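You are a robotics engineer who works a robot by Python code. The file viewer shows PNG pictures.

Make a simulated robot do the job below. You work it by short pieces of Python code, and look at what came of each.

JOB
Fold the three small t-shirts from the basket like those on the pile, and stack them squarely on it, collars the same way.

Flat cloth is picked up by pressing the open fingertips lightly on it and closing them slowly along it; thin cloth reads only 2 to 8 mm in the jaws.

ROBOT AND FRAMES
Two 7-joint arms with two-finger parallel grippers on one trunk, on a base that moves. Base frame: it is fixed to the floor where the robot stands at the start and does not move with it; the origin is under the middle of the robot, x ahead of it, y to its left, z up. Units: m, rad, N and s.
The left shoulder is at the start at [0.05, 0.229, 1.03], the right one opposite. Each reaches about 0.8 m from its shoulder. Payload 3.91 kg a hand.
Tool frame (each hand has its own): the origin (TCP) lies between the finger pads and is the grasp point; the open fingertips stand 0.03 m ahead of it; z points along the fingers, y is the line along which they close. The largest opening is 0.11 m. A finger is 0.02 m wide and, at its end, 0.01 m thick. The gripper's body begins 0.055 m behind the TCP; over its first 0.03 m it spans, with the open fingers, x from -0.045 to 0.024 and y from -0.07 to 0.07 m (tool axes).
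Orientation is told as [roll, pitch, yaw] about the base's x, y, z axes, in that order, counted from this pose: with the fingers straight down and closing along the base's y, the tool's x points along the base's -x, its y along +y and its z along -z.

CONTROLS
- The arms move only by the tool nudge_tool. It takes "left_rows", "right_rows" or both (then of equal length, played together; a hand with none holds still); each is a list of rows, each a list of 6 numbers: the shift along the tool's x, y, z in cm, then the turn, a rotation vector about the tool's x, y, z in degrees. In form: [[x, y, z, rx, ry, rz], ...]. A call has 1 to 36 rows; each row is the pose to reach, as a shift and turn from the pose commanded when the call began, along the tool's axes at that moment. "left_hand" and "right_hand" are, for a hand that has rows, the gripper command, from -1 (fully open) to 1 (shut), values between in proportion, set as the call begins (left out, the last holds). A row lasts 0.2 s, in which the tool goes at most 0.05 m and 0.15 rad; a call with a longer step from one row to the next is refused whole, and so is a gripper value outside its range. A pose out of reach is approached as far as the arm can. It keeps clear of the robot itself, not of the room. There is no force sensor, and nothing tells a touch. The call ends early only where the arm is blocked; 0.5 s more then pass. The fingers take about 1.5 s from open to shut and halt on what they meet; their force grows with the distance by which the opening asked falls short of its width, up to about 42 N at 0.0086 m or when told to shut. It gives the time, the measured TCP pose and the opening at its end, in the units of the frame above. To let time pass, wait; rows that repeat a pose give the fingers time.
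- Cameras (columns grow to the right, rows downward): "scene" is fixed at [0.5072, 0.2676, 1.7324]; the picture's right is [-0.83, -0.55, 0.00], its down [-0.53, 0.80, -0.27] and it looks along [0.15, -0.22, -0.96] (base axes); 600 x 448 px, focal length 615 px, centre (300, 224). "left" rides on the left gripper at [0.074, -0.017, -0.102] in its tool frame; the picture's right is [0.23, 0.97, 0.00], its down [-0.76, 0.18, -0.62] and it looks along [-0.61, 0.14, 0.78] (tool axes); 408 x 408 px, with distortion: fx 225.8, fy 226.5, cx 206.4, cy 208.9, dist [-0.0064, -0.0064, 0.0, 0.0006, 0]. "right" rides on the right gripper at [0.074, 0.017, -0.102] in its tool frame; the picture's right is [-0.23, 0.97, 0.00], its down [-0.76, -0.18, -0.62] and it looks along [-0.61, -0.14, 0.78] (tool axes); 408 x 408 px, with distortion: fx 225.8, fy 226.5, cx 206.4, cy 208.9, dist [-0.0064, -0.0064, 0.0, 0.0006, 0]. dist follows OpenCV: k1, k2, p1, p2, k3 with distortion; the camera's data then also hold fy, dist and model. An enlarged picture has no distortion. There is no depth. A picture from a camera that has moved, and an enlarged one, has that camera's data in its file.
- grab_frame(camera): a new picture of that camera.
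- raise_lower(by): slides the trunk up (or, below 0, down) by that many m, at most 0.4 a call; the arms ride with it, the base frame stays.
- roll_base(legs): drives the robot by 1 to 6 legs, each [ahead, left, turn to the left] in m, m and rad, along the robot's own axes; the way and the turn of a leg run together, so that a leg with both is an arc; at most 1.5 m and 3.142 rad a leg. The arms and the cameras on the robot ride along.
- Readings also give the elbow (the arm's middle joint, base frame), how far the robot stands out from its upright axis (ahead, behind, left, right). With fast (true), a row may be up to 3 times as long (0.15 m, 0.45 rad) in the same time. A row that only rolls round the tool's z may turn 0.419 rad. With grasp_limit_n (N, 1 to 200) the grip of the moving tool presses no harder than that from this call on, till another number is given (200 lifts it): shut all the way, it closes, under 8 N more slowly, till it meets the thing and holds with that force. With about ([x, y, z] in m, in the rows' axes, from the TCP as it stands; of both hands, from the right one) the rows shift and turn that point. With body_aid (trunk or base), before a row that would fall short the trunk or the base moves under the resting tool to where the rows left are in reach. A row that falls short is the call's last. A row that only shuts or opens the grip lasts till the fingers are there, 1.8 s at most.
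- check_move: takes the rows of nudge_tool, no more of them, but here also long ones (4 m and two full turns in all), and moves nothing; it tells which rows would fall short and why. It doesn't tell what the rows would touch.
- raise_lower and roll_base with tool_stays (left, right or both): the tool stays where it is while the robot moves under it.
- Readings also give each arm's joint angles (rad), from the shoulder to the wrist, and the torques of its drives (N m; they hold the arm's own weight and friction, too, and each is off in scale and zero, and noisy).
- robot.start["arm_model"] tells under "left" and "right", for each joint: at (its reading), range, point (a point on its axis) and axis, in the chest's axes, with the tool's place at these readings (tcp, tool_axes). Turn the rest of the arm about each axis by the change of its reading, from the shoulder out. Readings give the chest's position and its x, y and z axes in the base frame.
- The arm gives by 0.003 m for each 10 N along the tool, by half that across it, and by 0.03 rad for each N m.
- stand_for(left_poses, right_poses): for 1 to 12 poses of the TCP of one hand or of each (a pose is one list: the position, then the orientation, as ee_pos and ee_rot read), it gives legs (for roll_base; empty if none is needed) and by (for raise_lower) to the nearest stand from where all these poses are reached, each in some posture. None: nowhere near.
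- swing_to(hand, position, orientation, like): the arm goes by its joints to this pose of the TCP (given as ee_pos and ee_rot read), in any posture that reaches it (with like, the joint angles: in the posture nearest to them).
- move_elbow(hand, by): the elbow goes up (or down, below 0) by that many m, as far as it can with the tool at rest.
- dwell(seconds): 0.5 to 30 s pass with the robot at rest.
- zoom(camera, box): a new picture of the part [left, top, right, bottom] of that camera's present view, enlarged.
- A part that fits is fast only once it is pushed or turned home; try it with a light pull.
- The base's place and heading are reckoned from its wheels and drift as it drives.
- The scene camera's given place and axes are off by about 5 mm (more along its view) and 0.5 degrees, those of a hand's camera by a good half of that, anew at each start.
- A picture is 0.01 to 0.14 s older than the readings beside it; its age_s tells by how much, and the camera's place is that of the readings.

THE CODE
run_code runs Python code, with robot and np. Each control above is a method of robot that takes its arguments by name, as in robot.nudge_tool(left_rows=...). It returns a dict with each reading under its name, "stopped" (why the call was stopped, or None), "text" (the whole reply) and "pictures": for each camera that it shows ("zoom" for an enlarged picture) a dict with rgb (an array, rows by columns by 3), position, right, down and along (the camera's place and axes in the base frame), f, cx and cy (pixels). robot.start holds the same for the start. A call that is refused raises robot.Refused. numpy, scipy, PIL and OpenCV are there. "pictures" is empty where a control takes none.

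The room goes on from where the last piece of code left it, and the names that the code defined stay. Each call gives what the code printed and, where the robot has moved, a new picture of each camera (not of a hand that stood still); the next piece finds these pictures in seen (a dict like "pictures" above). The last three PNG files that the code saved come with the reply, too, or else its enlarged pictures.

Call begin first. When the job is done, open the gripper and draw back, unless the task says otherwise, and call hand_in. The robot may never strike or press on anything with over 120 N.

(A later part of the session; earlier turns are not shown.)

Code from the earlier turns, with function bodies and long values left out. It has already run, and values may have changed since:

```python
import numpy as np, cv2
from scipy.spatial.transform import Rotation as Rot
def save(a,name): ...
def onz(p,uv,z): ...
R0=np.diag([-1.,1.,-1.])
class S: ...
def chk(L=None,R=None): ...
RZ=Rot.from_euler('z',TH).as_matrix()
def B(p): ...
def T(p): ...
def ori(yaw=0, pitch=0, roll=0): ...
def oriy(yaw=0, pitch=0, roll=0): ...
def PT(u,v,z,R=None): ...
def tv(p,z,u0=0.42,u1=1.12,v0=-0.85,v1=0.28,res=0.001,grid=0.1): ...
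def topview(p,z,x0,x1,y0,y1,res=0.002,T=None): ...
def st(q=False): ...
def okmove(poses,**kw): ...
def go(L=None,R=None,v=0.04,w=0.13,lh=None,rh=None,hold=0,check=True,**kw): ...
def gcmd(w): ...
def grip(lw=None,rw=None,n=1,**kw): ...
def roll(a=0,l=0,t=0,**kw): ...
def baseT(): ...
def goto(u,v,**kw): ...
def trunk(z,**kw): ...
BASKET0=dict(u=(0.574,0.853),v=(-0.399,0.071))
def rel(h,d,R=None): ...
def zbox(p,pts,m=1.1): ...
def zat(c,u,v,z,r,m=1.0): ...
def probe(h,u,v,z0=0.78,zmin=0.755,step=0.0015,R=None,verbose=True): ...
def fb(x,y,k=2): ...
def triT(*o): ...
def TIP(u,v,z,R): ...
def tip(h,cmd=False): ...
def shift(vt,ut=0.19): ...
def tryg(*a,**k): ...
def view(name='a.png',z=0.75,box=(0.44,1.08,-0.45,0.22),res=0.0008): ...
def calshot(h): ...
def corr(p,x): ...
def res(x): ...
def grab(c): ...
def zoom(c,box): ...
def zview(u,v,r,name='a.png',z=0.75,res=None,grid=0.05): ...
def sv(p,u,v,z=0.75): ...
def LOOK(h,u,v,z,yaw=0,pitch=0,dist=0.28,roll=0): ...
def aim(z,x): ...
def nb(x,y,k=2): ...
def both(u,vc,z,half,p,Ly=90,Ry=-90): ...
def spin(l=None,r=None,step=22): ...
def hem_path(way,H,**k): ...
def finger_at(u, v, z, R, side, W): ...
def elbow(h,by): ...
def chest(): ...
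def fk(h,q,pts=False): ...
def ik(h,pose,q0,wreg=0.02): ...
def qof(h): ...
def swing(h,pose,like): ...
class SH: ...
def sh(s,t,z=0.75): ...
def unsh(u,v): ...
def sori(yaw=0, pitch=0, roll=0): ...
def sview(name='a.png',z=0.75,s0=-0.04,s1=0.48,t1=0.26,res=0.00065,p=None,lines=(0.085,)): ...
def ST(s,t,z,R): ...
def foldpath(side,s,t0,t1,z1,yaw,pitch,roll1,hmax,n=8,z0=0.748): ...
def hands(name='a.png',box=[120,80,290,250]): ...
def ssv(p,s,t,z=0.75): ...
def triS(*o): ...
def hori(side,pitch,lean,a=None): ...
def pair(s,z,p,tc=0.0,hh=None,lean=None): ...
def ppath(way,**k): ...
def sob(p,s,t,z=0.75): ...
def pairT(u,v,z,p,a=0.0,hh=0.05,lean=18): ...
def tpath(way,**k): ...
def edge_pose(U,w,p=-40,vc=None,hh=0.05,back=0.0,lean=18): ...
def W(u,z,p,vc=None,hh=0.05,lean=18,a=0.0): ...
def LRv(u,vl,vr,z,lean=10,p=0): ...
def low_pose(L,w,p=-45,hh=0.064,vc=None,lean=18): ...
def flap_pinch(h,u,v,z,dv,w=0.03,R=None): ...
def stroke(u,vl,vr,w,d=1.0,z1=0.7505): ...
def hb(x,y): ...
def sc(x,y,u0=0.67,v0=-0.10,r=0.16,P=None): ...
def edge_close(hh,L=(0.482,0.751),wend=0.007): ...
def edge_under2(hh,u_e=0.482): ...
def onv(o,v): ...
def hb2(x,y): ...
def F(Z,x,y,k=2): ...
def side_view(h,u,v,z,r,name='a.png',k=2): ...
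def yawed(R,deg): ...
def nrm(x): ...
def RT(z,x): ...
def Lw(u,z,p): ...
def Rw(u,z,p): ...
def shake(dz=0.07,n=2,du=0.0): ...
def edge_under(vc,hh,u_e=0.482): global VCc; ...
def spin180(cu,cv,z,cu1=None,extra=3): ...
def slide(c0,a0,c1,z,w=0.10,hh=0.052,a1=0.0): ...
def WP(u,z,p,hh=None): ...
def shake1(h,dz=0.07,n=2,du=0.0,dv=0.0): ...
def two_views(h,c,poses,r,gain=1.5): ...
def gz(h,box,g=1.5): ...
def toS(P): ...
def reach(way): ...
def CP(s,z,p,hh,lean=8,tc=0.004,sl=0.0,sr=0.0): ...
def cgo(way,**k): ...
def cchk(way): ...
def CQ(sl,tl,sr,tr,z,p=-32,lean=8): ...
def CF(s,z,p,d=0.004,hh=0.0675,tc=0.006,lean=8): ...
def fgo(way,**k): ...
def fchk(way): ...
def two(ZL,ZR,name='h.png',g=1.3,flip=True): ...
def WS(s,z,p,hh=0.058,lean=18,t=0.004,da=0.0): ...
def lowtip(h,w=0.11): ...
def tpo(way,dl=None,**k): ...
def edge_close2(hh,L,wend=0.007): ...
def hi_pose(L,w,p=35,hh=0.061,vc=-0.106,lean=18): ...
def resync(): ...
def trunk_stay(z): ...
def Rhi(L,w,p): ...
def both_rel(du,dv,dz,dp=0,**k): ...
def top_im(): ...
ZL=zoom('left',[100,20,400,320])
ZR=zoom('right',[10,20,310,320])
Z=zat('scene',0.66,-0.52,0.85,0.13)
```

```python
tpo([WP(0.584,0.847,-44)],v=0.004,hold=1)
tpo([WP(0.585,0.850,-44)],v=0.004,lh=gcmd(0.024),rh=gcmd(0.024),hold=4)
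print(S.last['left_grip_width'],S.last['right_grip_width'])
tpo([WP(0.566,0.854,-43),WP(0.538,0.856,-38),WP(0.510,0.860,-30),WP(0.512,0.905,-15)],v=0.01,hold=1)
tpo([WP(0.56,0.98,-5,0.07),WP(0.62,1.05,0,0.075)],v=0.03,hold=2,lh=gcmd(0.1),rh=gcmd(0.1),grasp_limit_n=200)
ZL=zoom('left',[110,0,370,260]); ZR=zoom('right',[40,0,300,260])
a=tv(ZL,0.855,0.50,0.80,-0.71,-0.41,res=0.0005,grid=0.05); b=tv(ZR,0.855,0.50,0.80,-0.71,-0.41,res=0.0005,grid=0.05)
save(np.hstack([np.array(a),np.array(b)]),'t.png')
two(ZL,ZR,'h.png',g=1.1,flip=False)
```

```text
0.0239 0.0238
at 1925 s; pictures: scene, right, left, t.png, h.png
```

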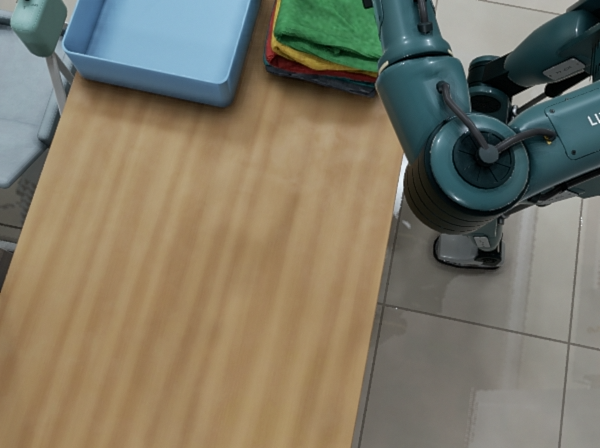

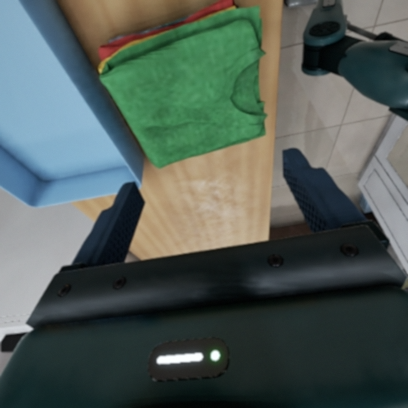

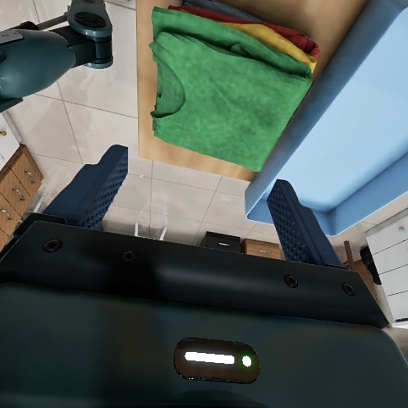

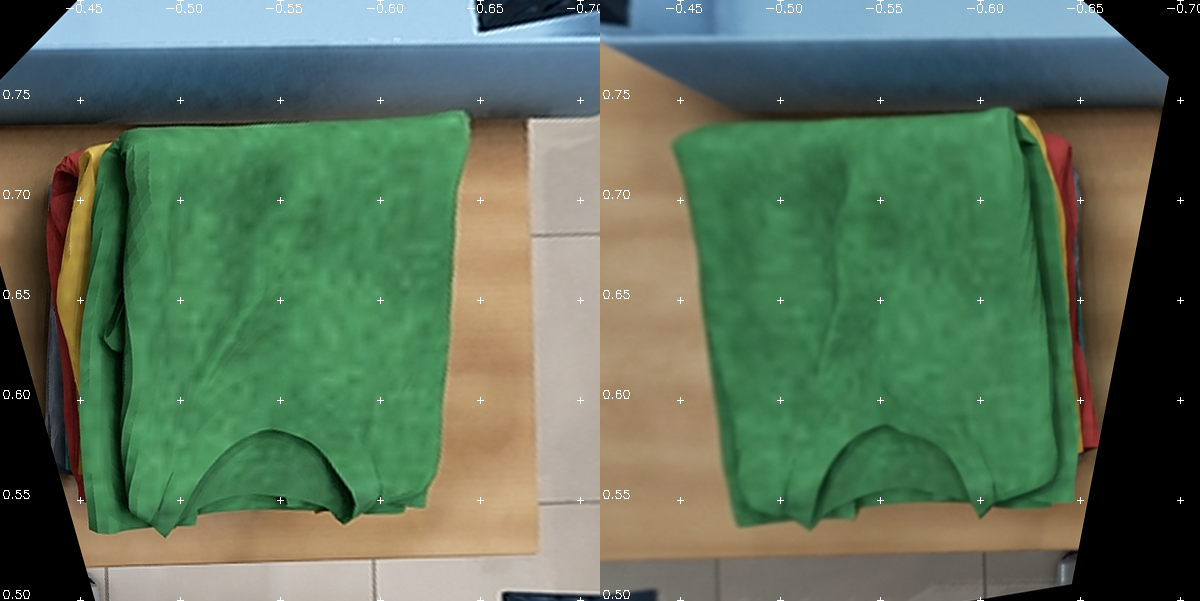

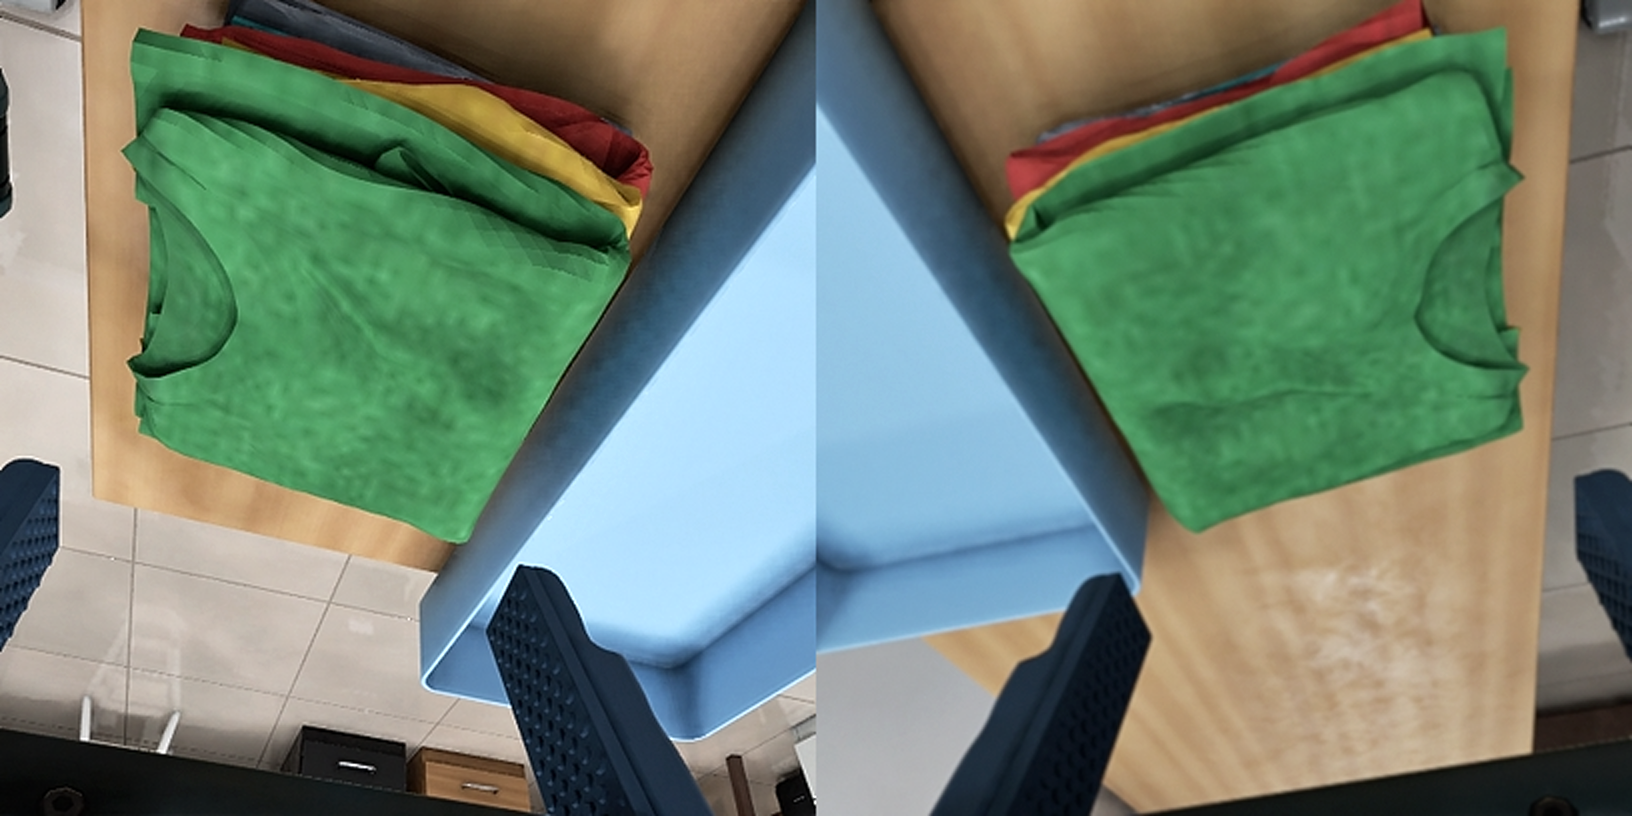

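```python
for nm,a,b in [('tipL',(122,150),(1529,369)),('tipR',(129,366),(1523,176)),('hemL',(137,30),(1522,428)),('hemR',(139,432),(1505,30)),('foldL',(628,262),(1198,531)),('foldR',(465,541),(1011,250)),('scoop',(237,310),(1416,312))]:
    print(nm,triT(hb(*a),hb(*b)))
go(L=TIP(0.64,-0.37,0.90,hori(1,0,45,0)),R=TIP(0.62,-0.73,0.90,hori(-1,0,45,0)),v=0.035,w=0.12,hold=3)
ZL=zat('left',0.645,-0.50,0.80,0.10); ZR=zat('right',0.645,-0.60,0.80,0.10); two(ZL,ZR,g=1.2)
```

```text
tipL (array([ 0.5292, -0.5002,  0.8363]), [0.0008, 0.0008])
tipR (array([ 0.5377, -0.5941,  0.8413]), [0.0003, 0.0003])
hemL (array([ 0.5315, -0.4616,  0.8347]), [0.0, 0.0])
hemR (array([ 0.5446, -0.6398,  0.8349]), [0.0004, 0.0004])
foldL (array([ 0.7214, -0.4654,  0.8759]), [0.0027, 0.0027])
foldR (array([ 0.7348, -0.623 ,  0.8753]), [0.0007, 0.0007])
scoop (array([ 0.5853, -0.5475,  0.8434]), [0.0004, 0.0004])
at 1927 s; pictures: scene, right, left, h.png
```

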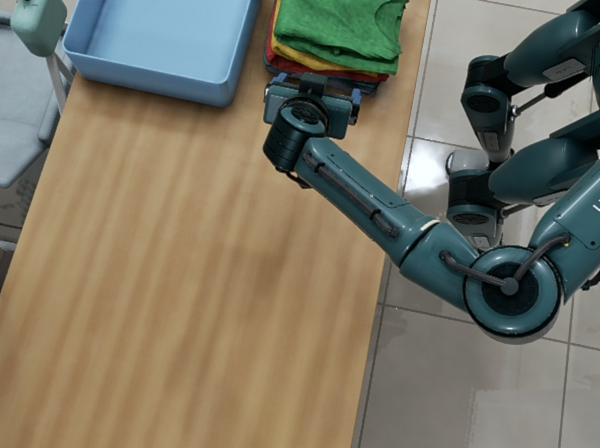

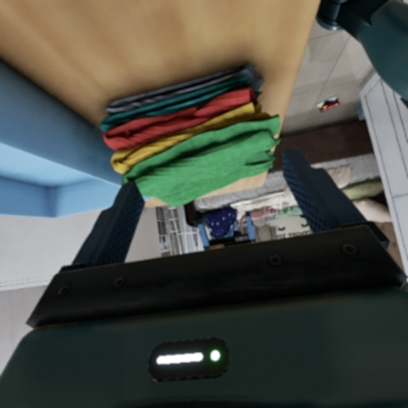

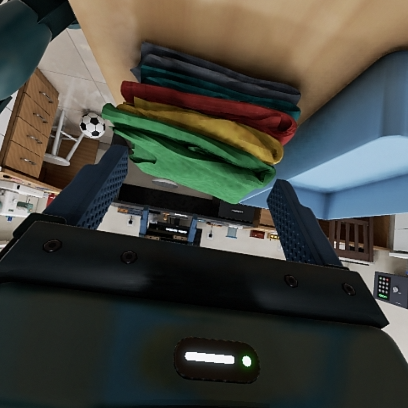

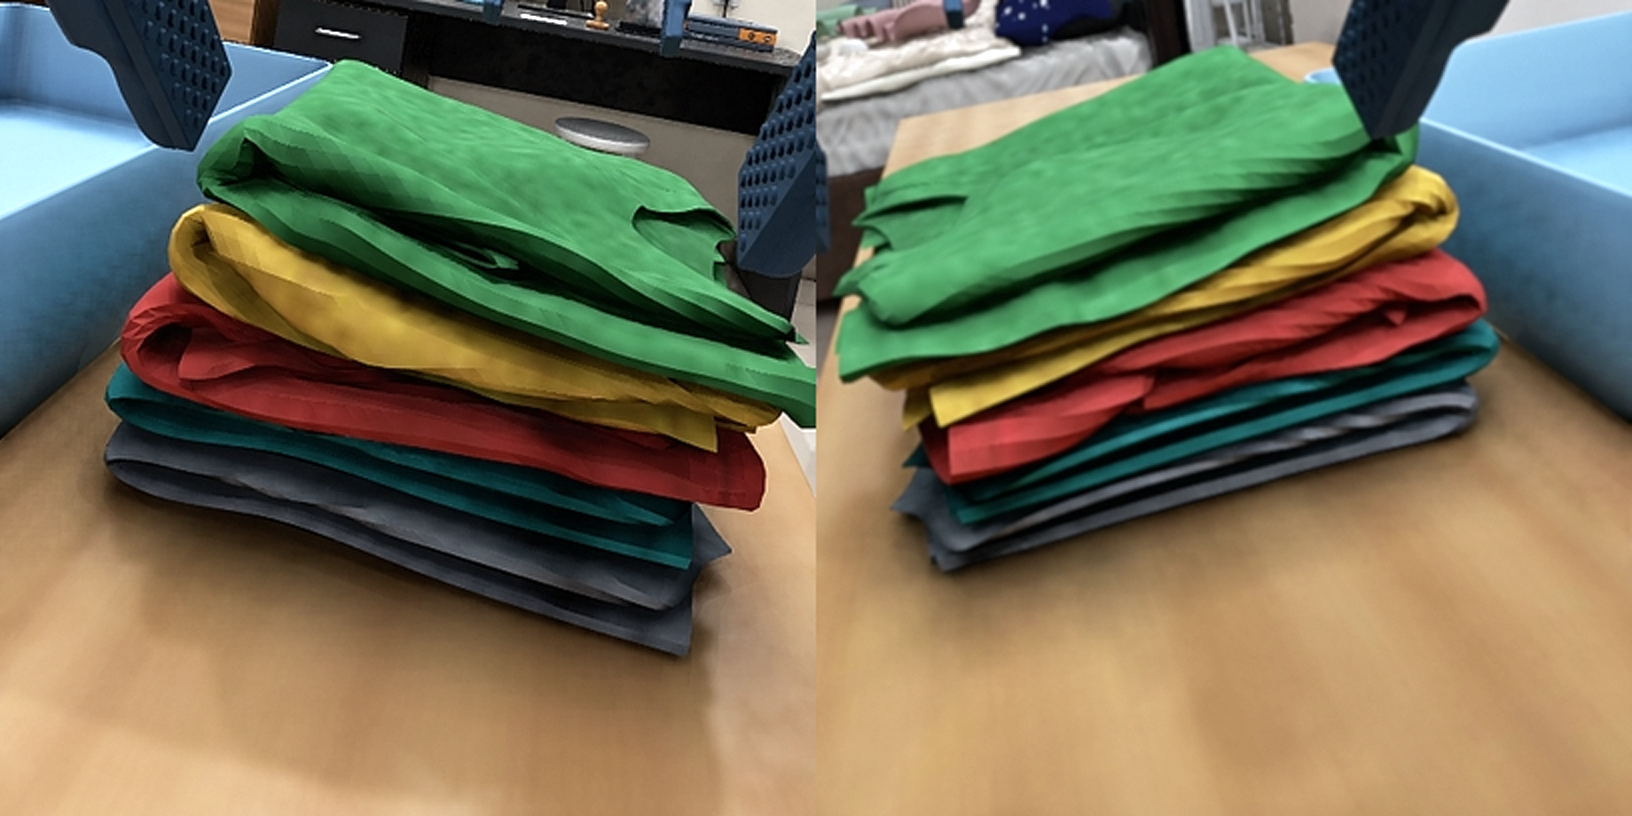

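```python
Lp={'grey':[(104,455),(688,655)],'teal':[(105,395),(690,568)],'red':[(120,345),(755,510)],'yellow':[(168,250),(715,450),(782,412)],'green':[(196,180),(815,425)]}
Rp={'grey':[(1478,410),(945,572)],'teal':[(1498,350),(962,523)],'red':[(1487,305),(952,476)],'yellow':[(1460,215),(940,428),(880,385)],'green':[(1418,150),(843,382)]}
for k in Lp:
    l=[np.round(onv(F(ZL,x,y),-0.455 if i==0 else -0.461),3)[[0,2]].tolist() for i,(x,y) in enumerate(Lp[k])]
    r=[np.round(onv(F(ZR,x-816,y),-0.628 if i==0 else -0.640),3)[[0,2]].tolist() for i,(x,y) in enumerate(Rp[k])]
    print(k,'L',l,'R',r)
print('grey collar tips',onv(F(ZL,732,552),-0.505),onv(F(ZR,890-816,510),-0.598))
Z=zat('scene',0.645,-0.50,0.80,0.13); save(Z['rgb'],'s.png')
```

```text
grey L [[0.746, 0.758], [0.553, 0.74]] R [[0.747, 0.758], [0.564, 0.759]]
teal L [[0.748, 0.779], [0.558, 0.768]] R [[0.757, 0.778], [0.572, 0.773]]
red L [[0.745, 0.797], [0.544, 0.791]] R [[0.755, 0.795], [0.571, 0.788]]
yellow L [[0.733, 0.832], [0.558, 0.807], [0.543, 0.823]] R [[0.748, 0.828], [0.571, 0.804], [0.556, 0.821]]
green L [[0.727, 0.856], [0.533, 0.822]] R [[0.736, 0.854], [0.547, 0.825]]
grey collar tips [ 0.5338 -0.505   0.7459] [ 0.5431 -0.598   0.7545]
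at 1927 s; pictures: s.png
```

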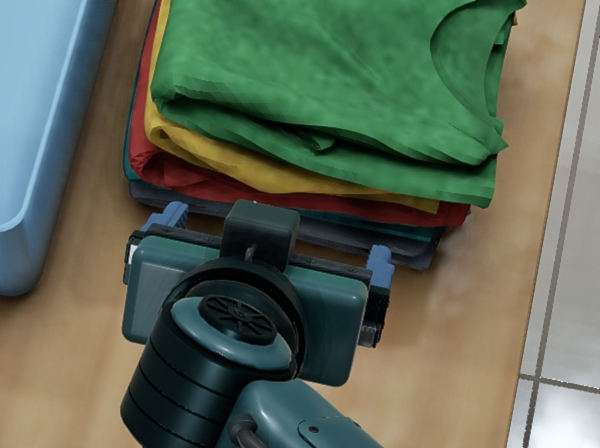

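```python
def vside(side,tilt=12,slope=10):
    # fingers point inward (from the left for side=+1), closing about vertically, camera toward the robot
    z=np.array([0,-side*np.cos(np.radians(tilt)),-np.sin(np.radians(tilt))])
    x=np.array([-np.cos(np.radians(slope)),0,-np.sin(np.radians(slope))]); x=x-z*(x@z); x/=np.linalg.norm(x)
    return RZ@np.stack([x,np.cross(z,x),z],1)
chk(L=[TIP(0.66,-0.38,0.90,hori(1,0,70,0)),TIP(0.70,-0.40,0.88,vside(1)),TIP(0.715,-0.49,0.875,vside(1))],R=[TIP(0.66,-0.72,0.90,hori(-1,0,70,0)),TIP(0.70,-0.69,0.88,vside(-1)),TIP(0.725,-0.60,0.875,vside(-1))])
go(L=TIP(0.68,-0.40,0.885,hori(1,0,65,0)),R=TIP(0.68,-0.69,0.885,hori(-1,0,65,0)),v=0.03,w=0.1,hold=3,lh=gcmd(0.09),rh=gcmd(0.09))
ZL1=zat('left',0.70,-0.465,0.855,0.04); ZR1=zat('right',0.71,-0.625,0.855,0.04); two(ZL1,ZR1,g=1.3)
```

```text
every row is in reach
at 1928 s; pictures: scene, right, left, h.png
```

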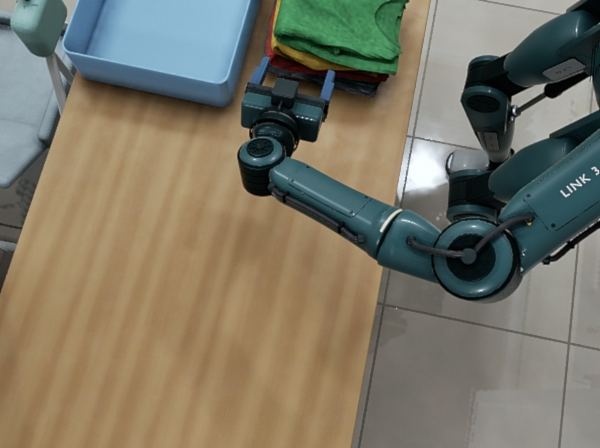

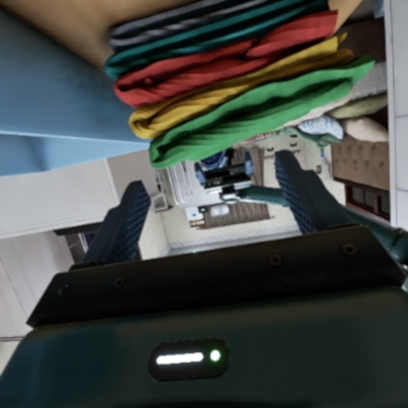

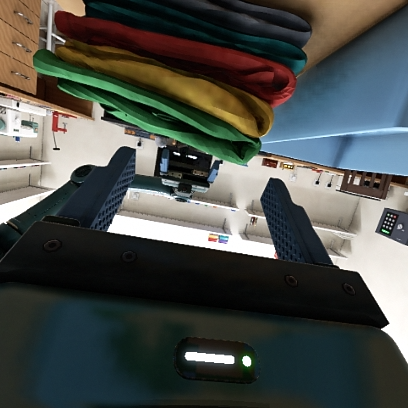

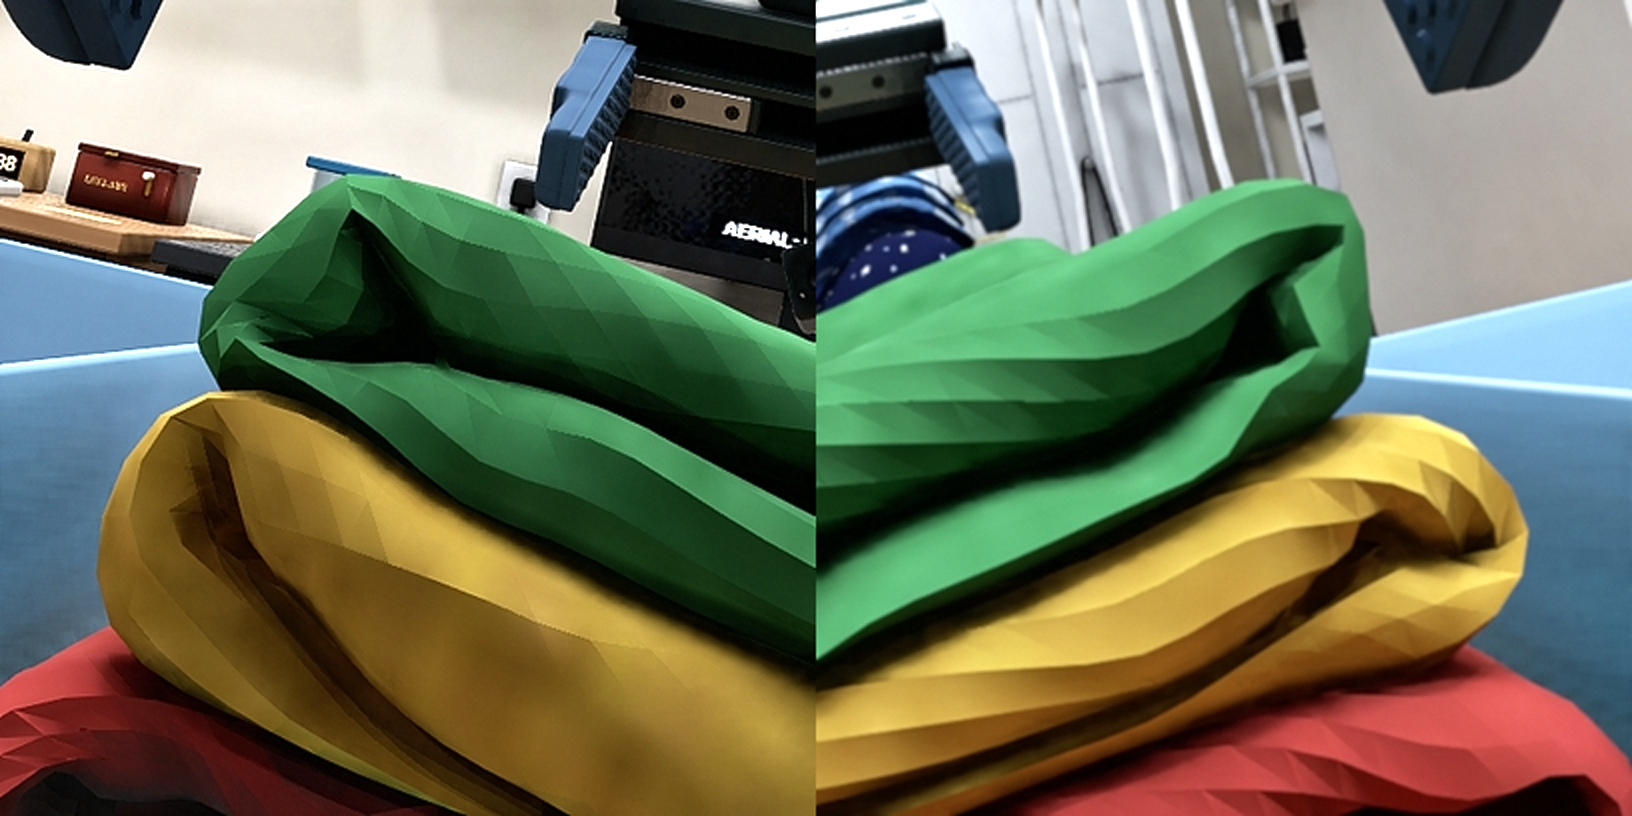

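```python
go(L=TIP(0.68,-0.41,0.95,hori(1,0,35,0)),R=TIP(0.68,-0.68,0.95,hori(-1,0,35,0)),v=0.03,w=0.12,hold=1,lh=gcmd(0.05),rh=gcmd(0.05))
trunk_stay(1.14)
AG=np.radians(4.0)
def WG(u,z,p,hh=0.055,dv=0.0): return (u,-0.544+dv,z,p,AG,hh,18)
tpath([WG(0.72,0.92,8,0.06),WG(0.721,0.885,8)],v=0.025,hold=2)
tpath([WG(0.721,0.859,8)],v=0.006,hold=2)
print(tip('left'),tip('right'),lowtip('left',0.05),lowtip('right',0.05))
ZL=zoom('left',[110,70,310,270]); ZR=zoom('right',[100,70,300,270]); two(ZL,ZR,g=1.3)
```

```text
None [0.3798, -0.4459, 1.1431] [ 0.6802 -0.4071  0.9506] [ 0.6799 -0.6806  0.9492]
[ 0.6803 -0.4072  0.9502] [ 0.6798 -0.6807  0.9489]
[ 0.7151 -0.4897  0.8589] [ 0.7229 -0.5963  0.8598] [[ 0.7408 -0.4779  0.8525]
 [ 0.743  -0.4969  0.8586]] [[ 0.7498 -0.6067  0.8525]
 [ 0.7493 -0.5876  0.8586]]
at 1936 s; pictures: scene, right, left, h.png
```

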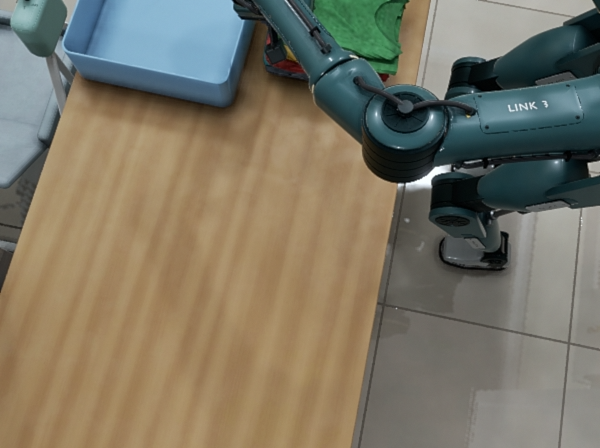

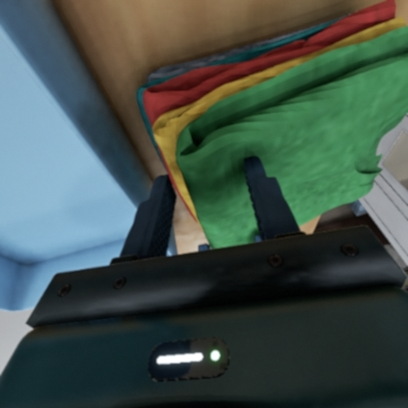

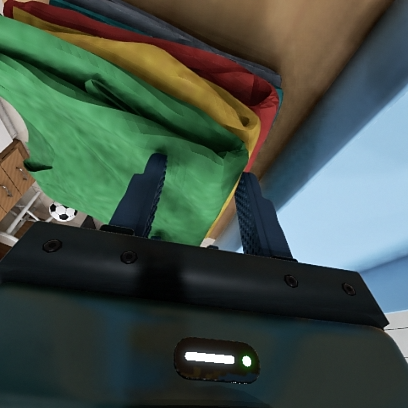

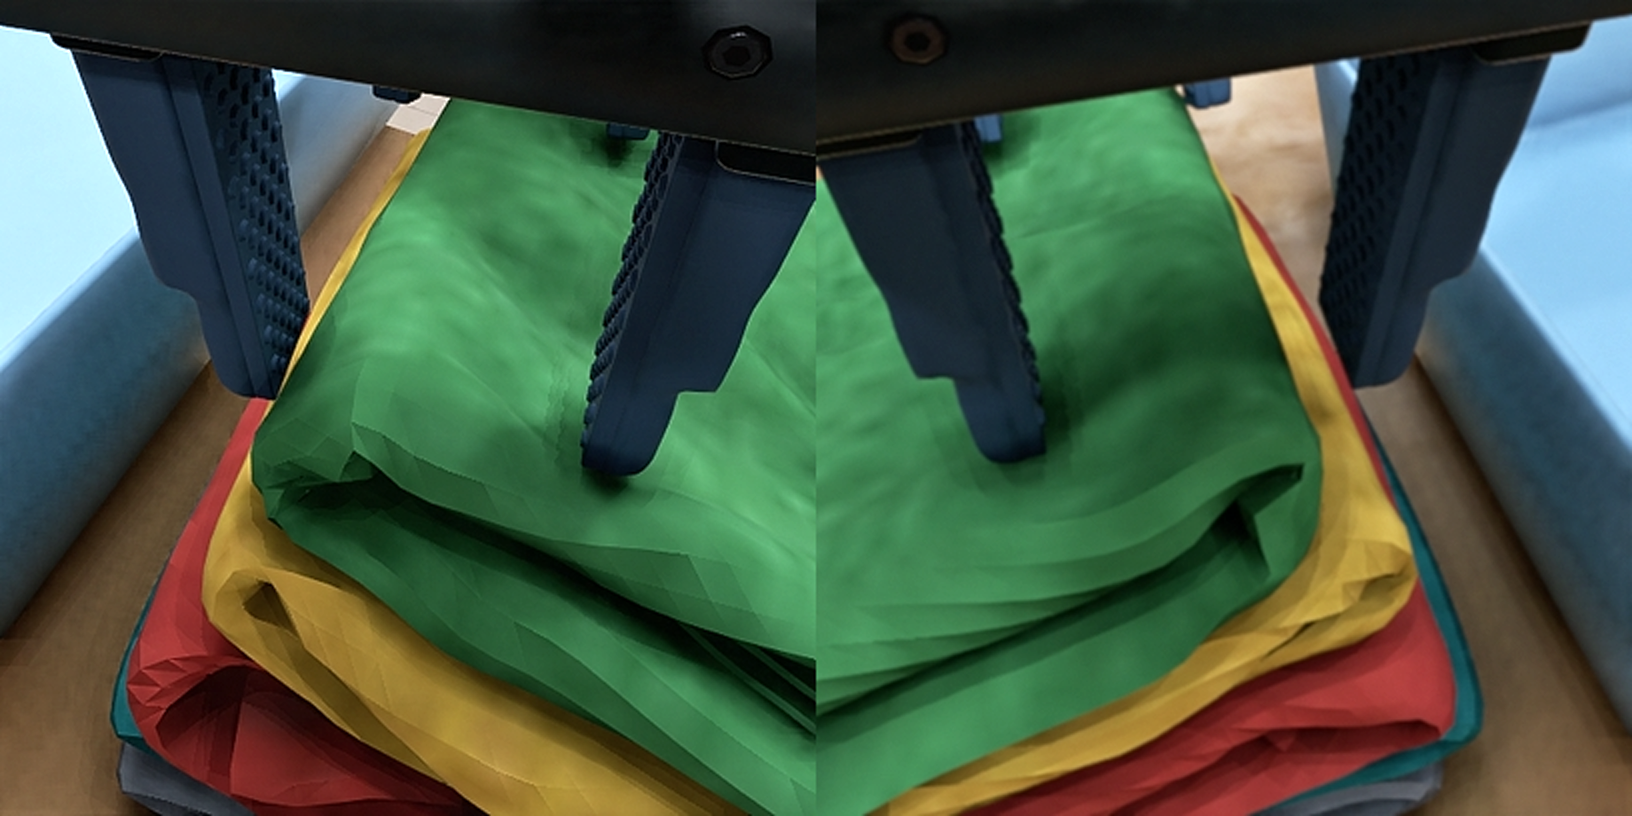

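```python
tpath([WG(0.721,0.89,8),WG(0.71,0.94,0,0.09)],v=0.02,hold=1)
def RG(side,p=-8,lean=11): return RZ@Rot.from_euler('z',AG).as_matrix()@Rot.from_euler('zyx',[180,p,-side*lean],degrees=True).as_matrix()@R0
go(L=[TIP(0.71,-0.43,0.95,ori(-135,-5)),TIP(0.718,-0.455,0.93,RG(1))],R=[TIP(0.715,-0.66,0.95,ori(135,-5)),TIP(0.727,-0.632,0.93,RG(-1))],v=0.035,w=0.14,hold=1,lh=gcmd(0.036),rh=gcmd(0.036))
go(L=TIP(0.718,-0.470,0.888,RG(1)),R=TIP(0.727,-0.617,0.888,RG(-1)),v=0.015,hold=3)
print(tip('left'),tip('right'))
ZL=zoom('left',[110,70,310,270]); ZR=zoom('right',[100,70,300,270]); two(ZL,ZR,g=1.3,flip=False)
```

```text
[ 0.7158 -0.4696  0.8878] [ 0.727  -0.617   0.8877]
at 1942 s; pictures: scene, right, left, h.png
```

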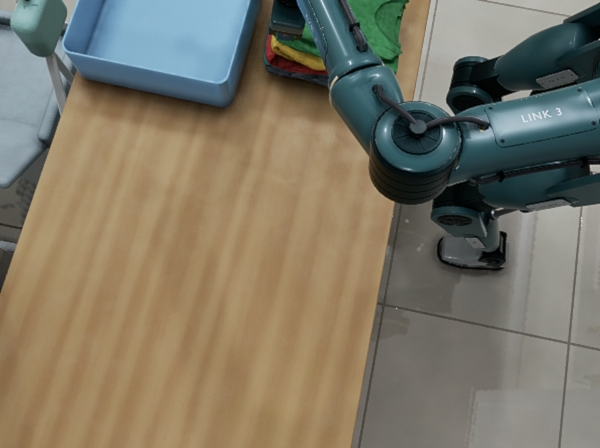

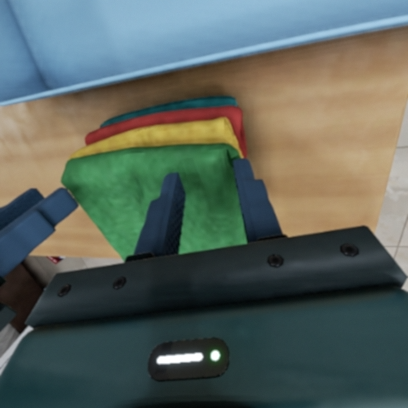

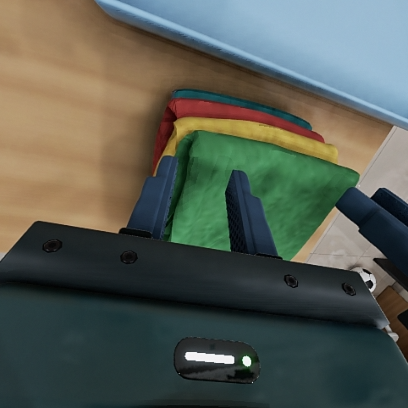

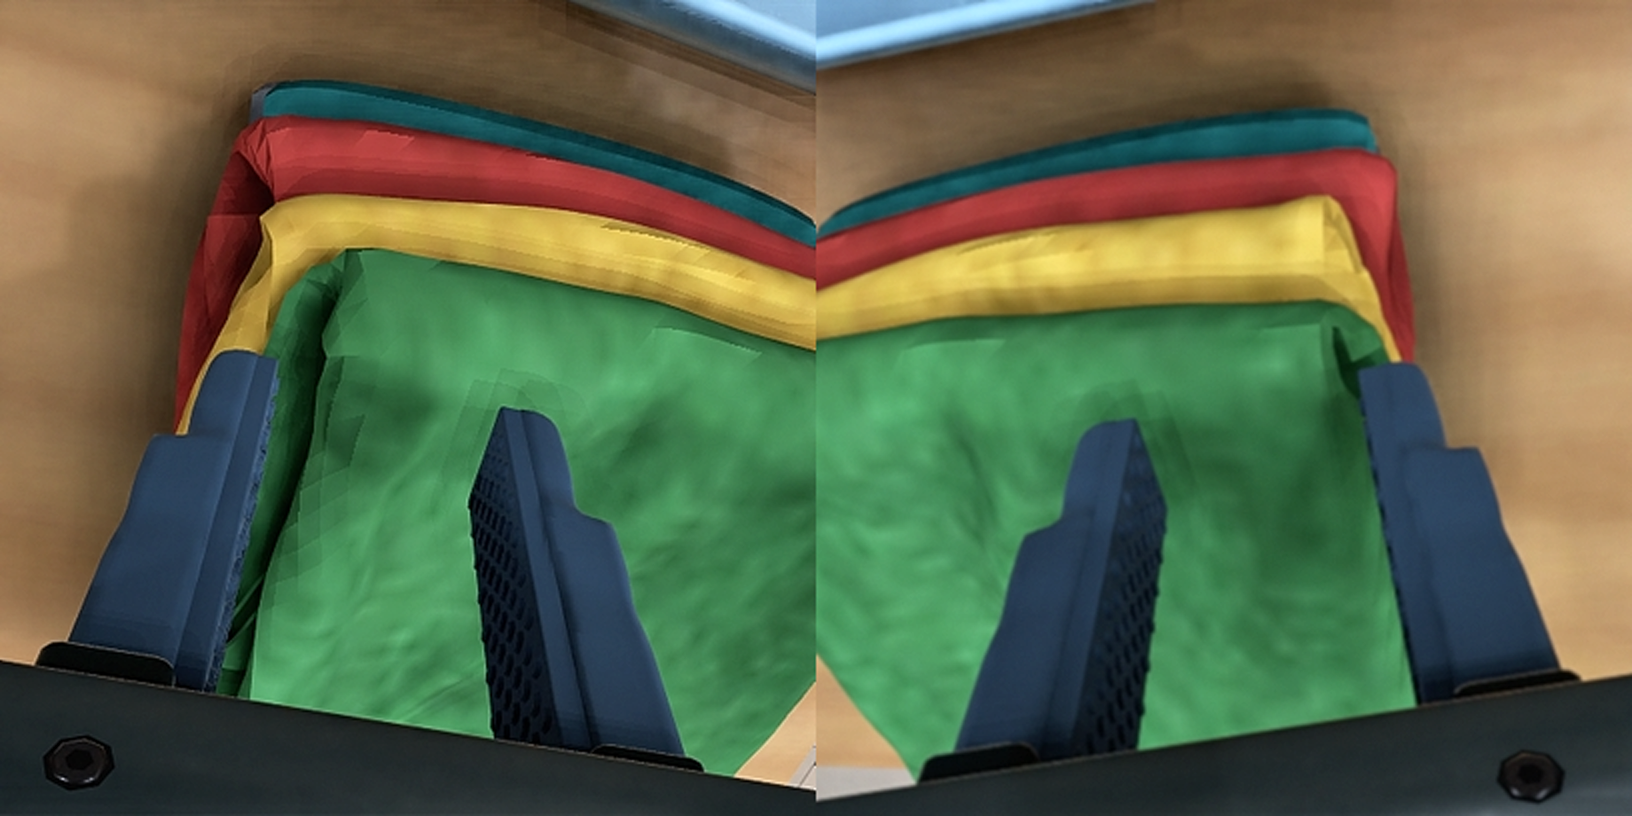

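```python
print(BASKET0)
print(tip('left'),tip('right'))
```

```text
{'u': (0.574, 0.853), 'v': (-0.399, 0.071)}
[ 0.7158 -0.4696  0.8878] [ 0.727  -0.617   0.8877]
at 1942 s; pictures: none, as the robot has not moved
```

```python
p=zview(0.65,-0.55,0.2,'a.png',z=0.85)
ZL=zoom('left',[60,40,350,330]); ZR=zoom('right',[60,40,350,330])
two(ZL,ZR,'h.png',1.2,False)
p=grab('scene'); save(p['rgb'],'s.png')
```

```text
at 1942 s; pictures: a.png, h.png, s.png
```

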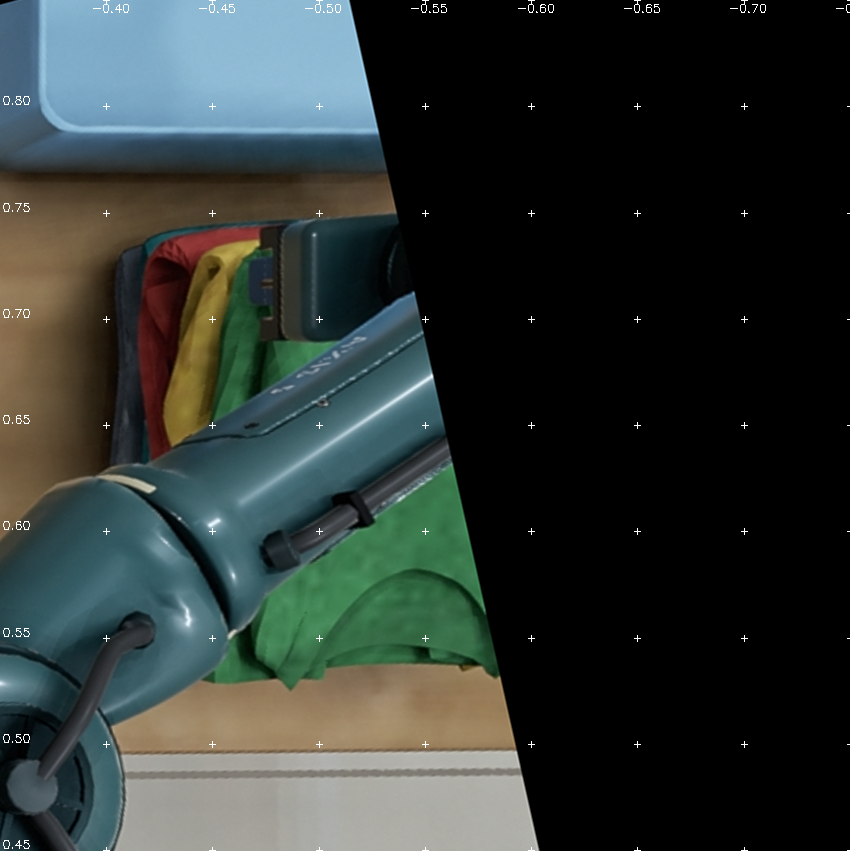

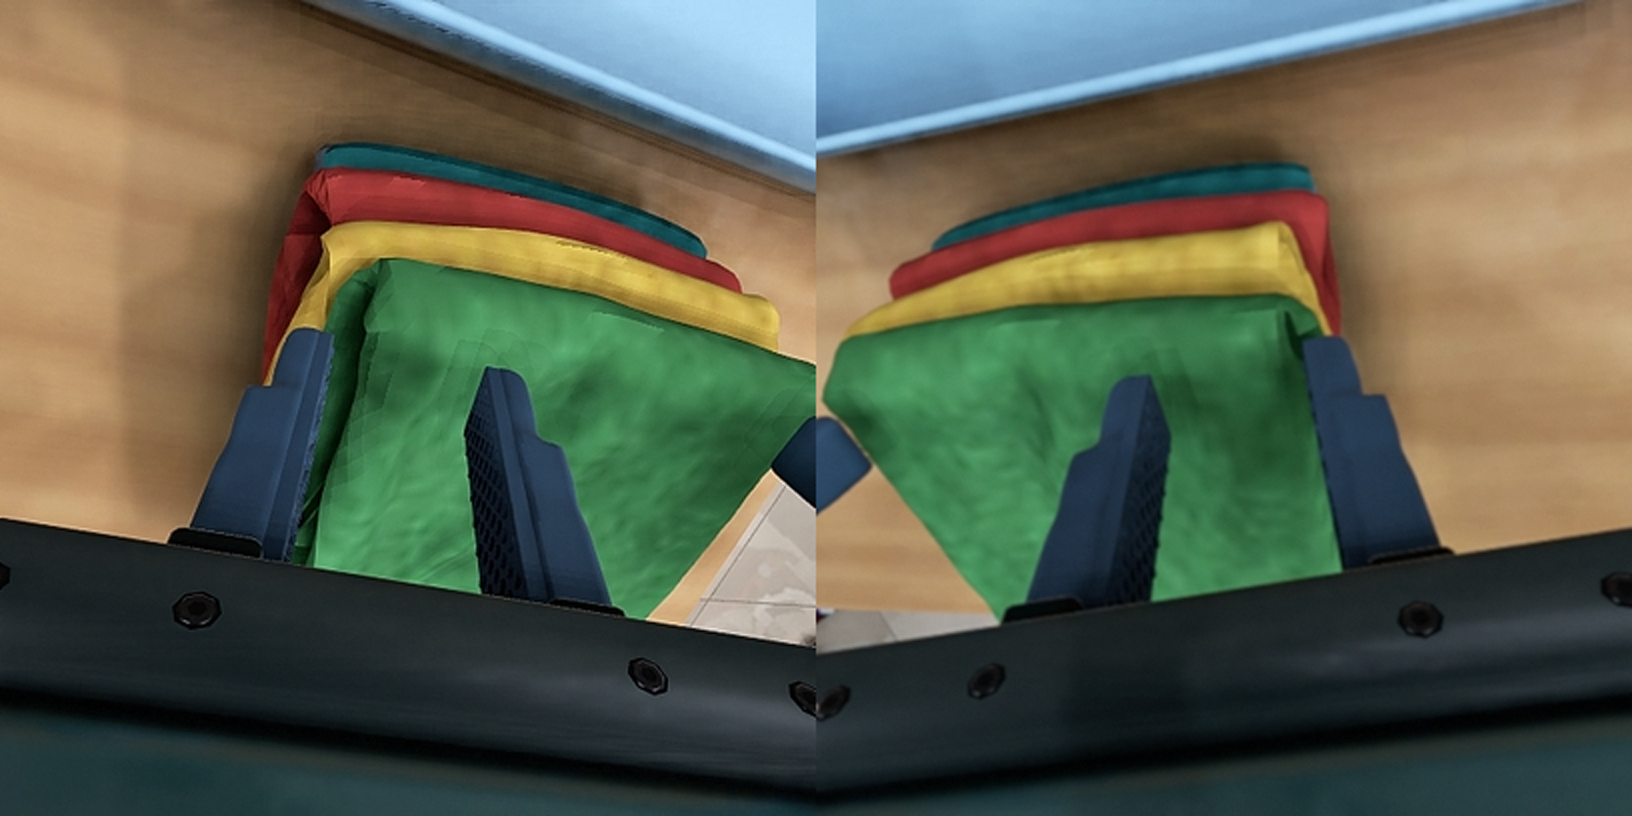

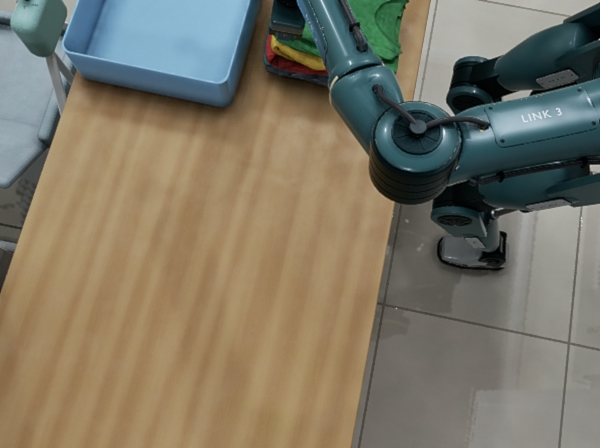

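```python
r=go(L=TIP(0.716,-0.4675,0.868,RG(1)),R=TIP(0.727,-0.619,0.868,RG(-1)),v=0.01)
print(tip('left'),tip('right'))
ZL=zoom('left',[90,80,300,290]); ZR=zoom('right',[110,80,320,290])
two(ZL,ZR,'h.png',1.3,False)
```

```text
[ 0.7123 -0.4677  0.8693] [ 0.7275 -0.6181  0.8692]
at 1943 s; pictures: scene, right, left, h.png
```

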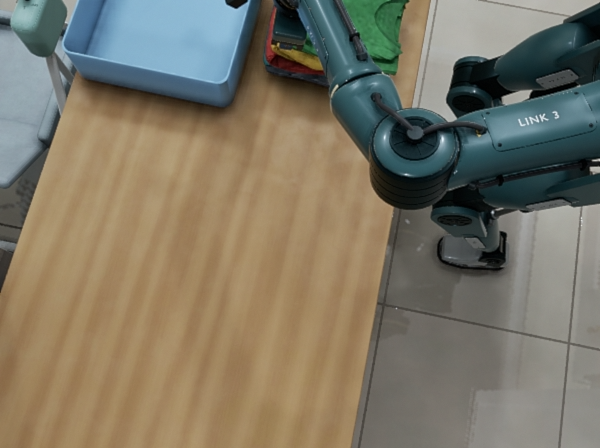

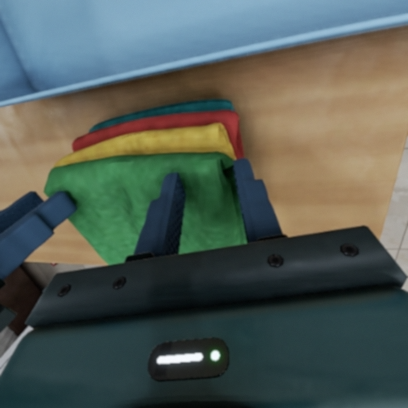

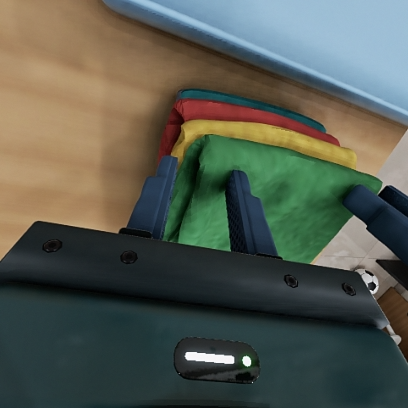

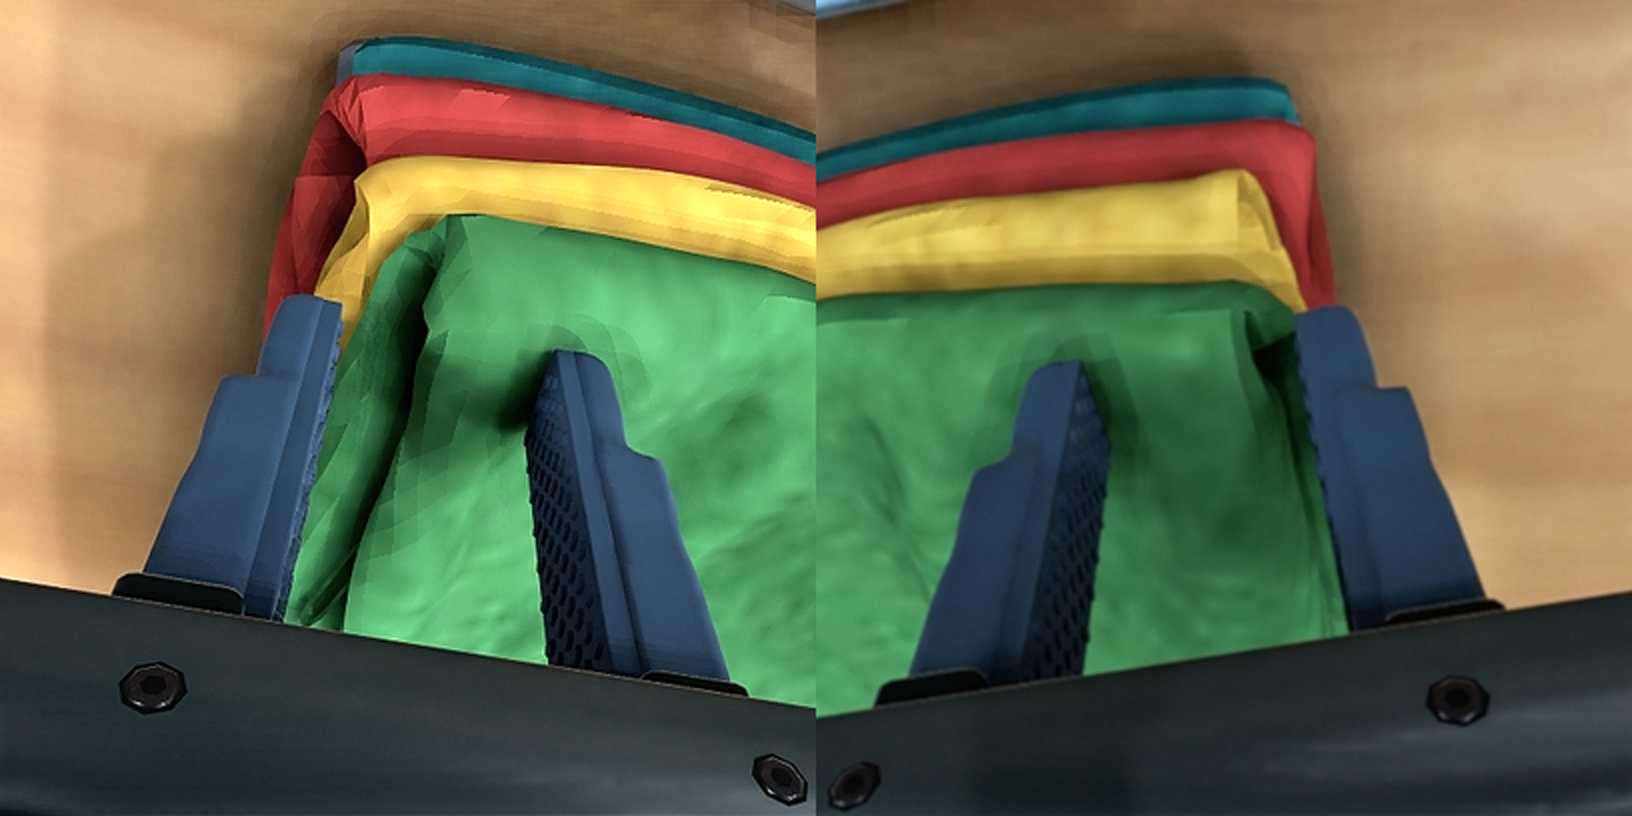

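```python
r=go(L=TIP(0.718,-0.4675,0.855,RG(1)),R=TIP(0.727,-0.620,0.855,RG(-1)),v=0.006,hold=2)
print(tip('left'),tip('right'))
ZL=zoom('left',[90,80,300,290]); ZR=zoom('right',[110,80,320,290])
two(ZL,ZR,'h.png',1.3,False)
```

```text
[ 0.7157 -0.4685  0.8548] [ 0.7261 -0.6179  0.8566]
at 1944 s; pictures: scene, right, left, h.png
```

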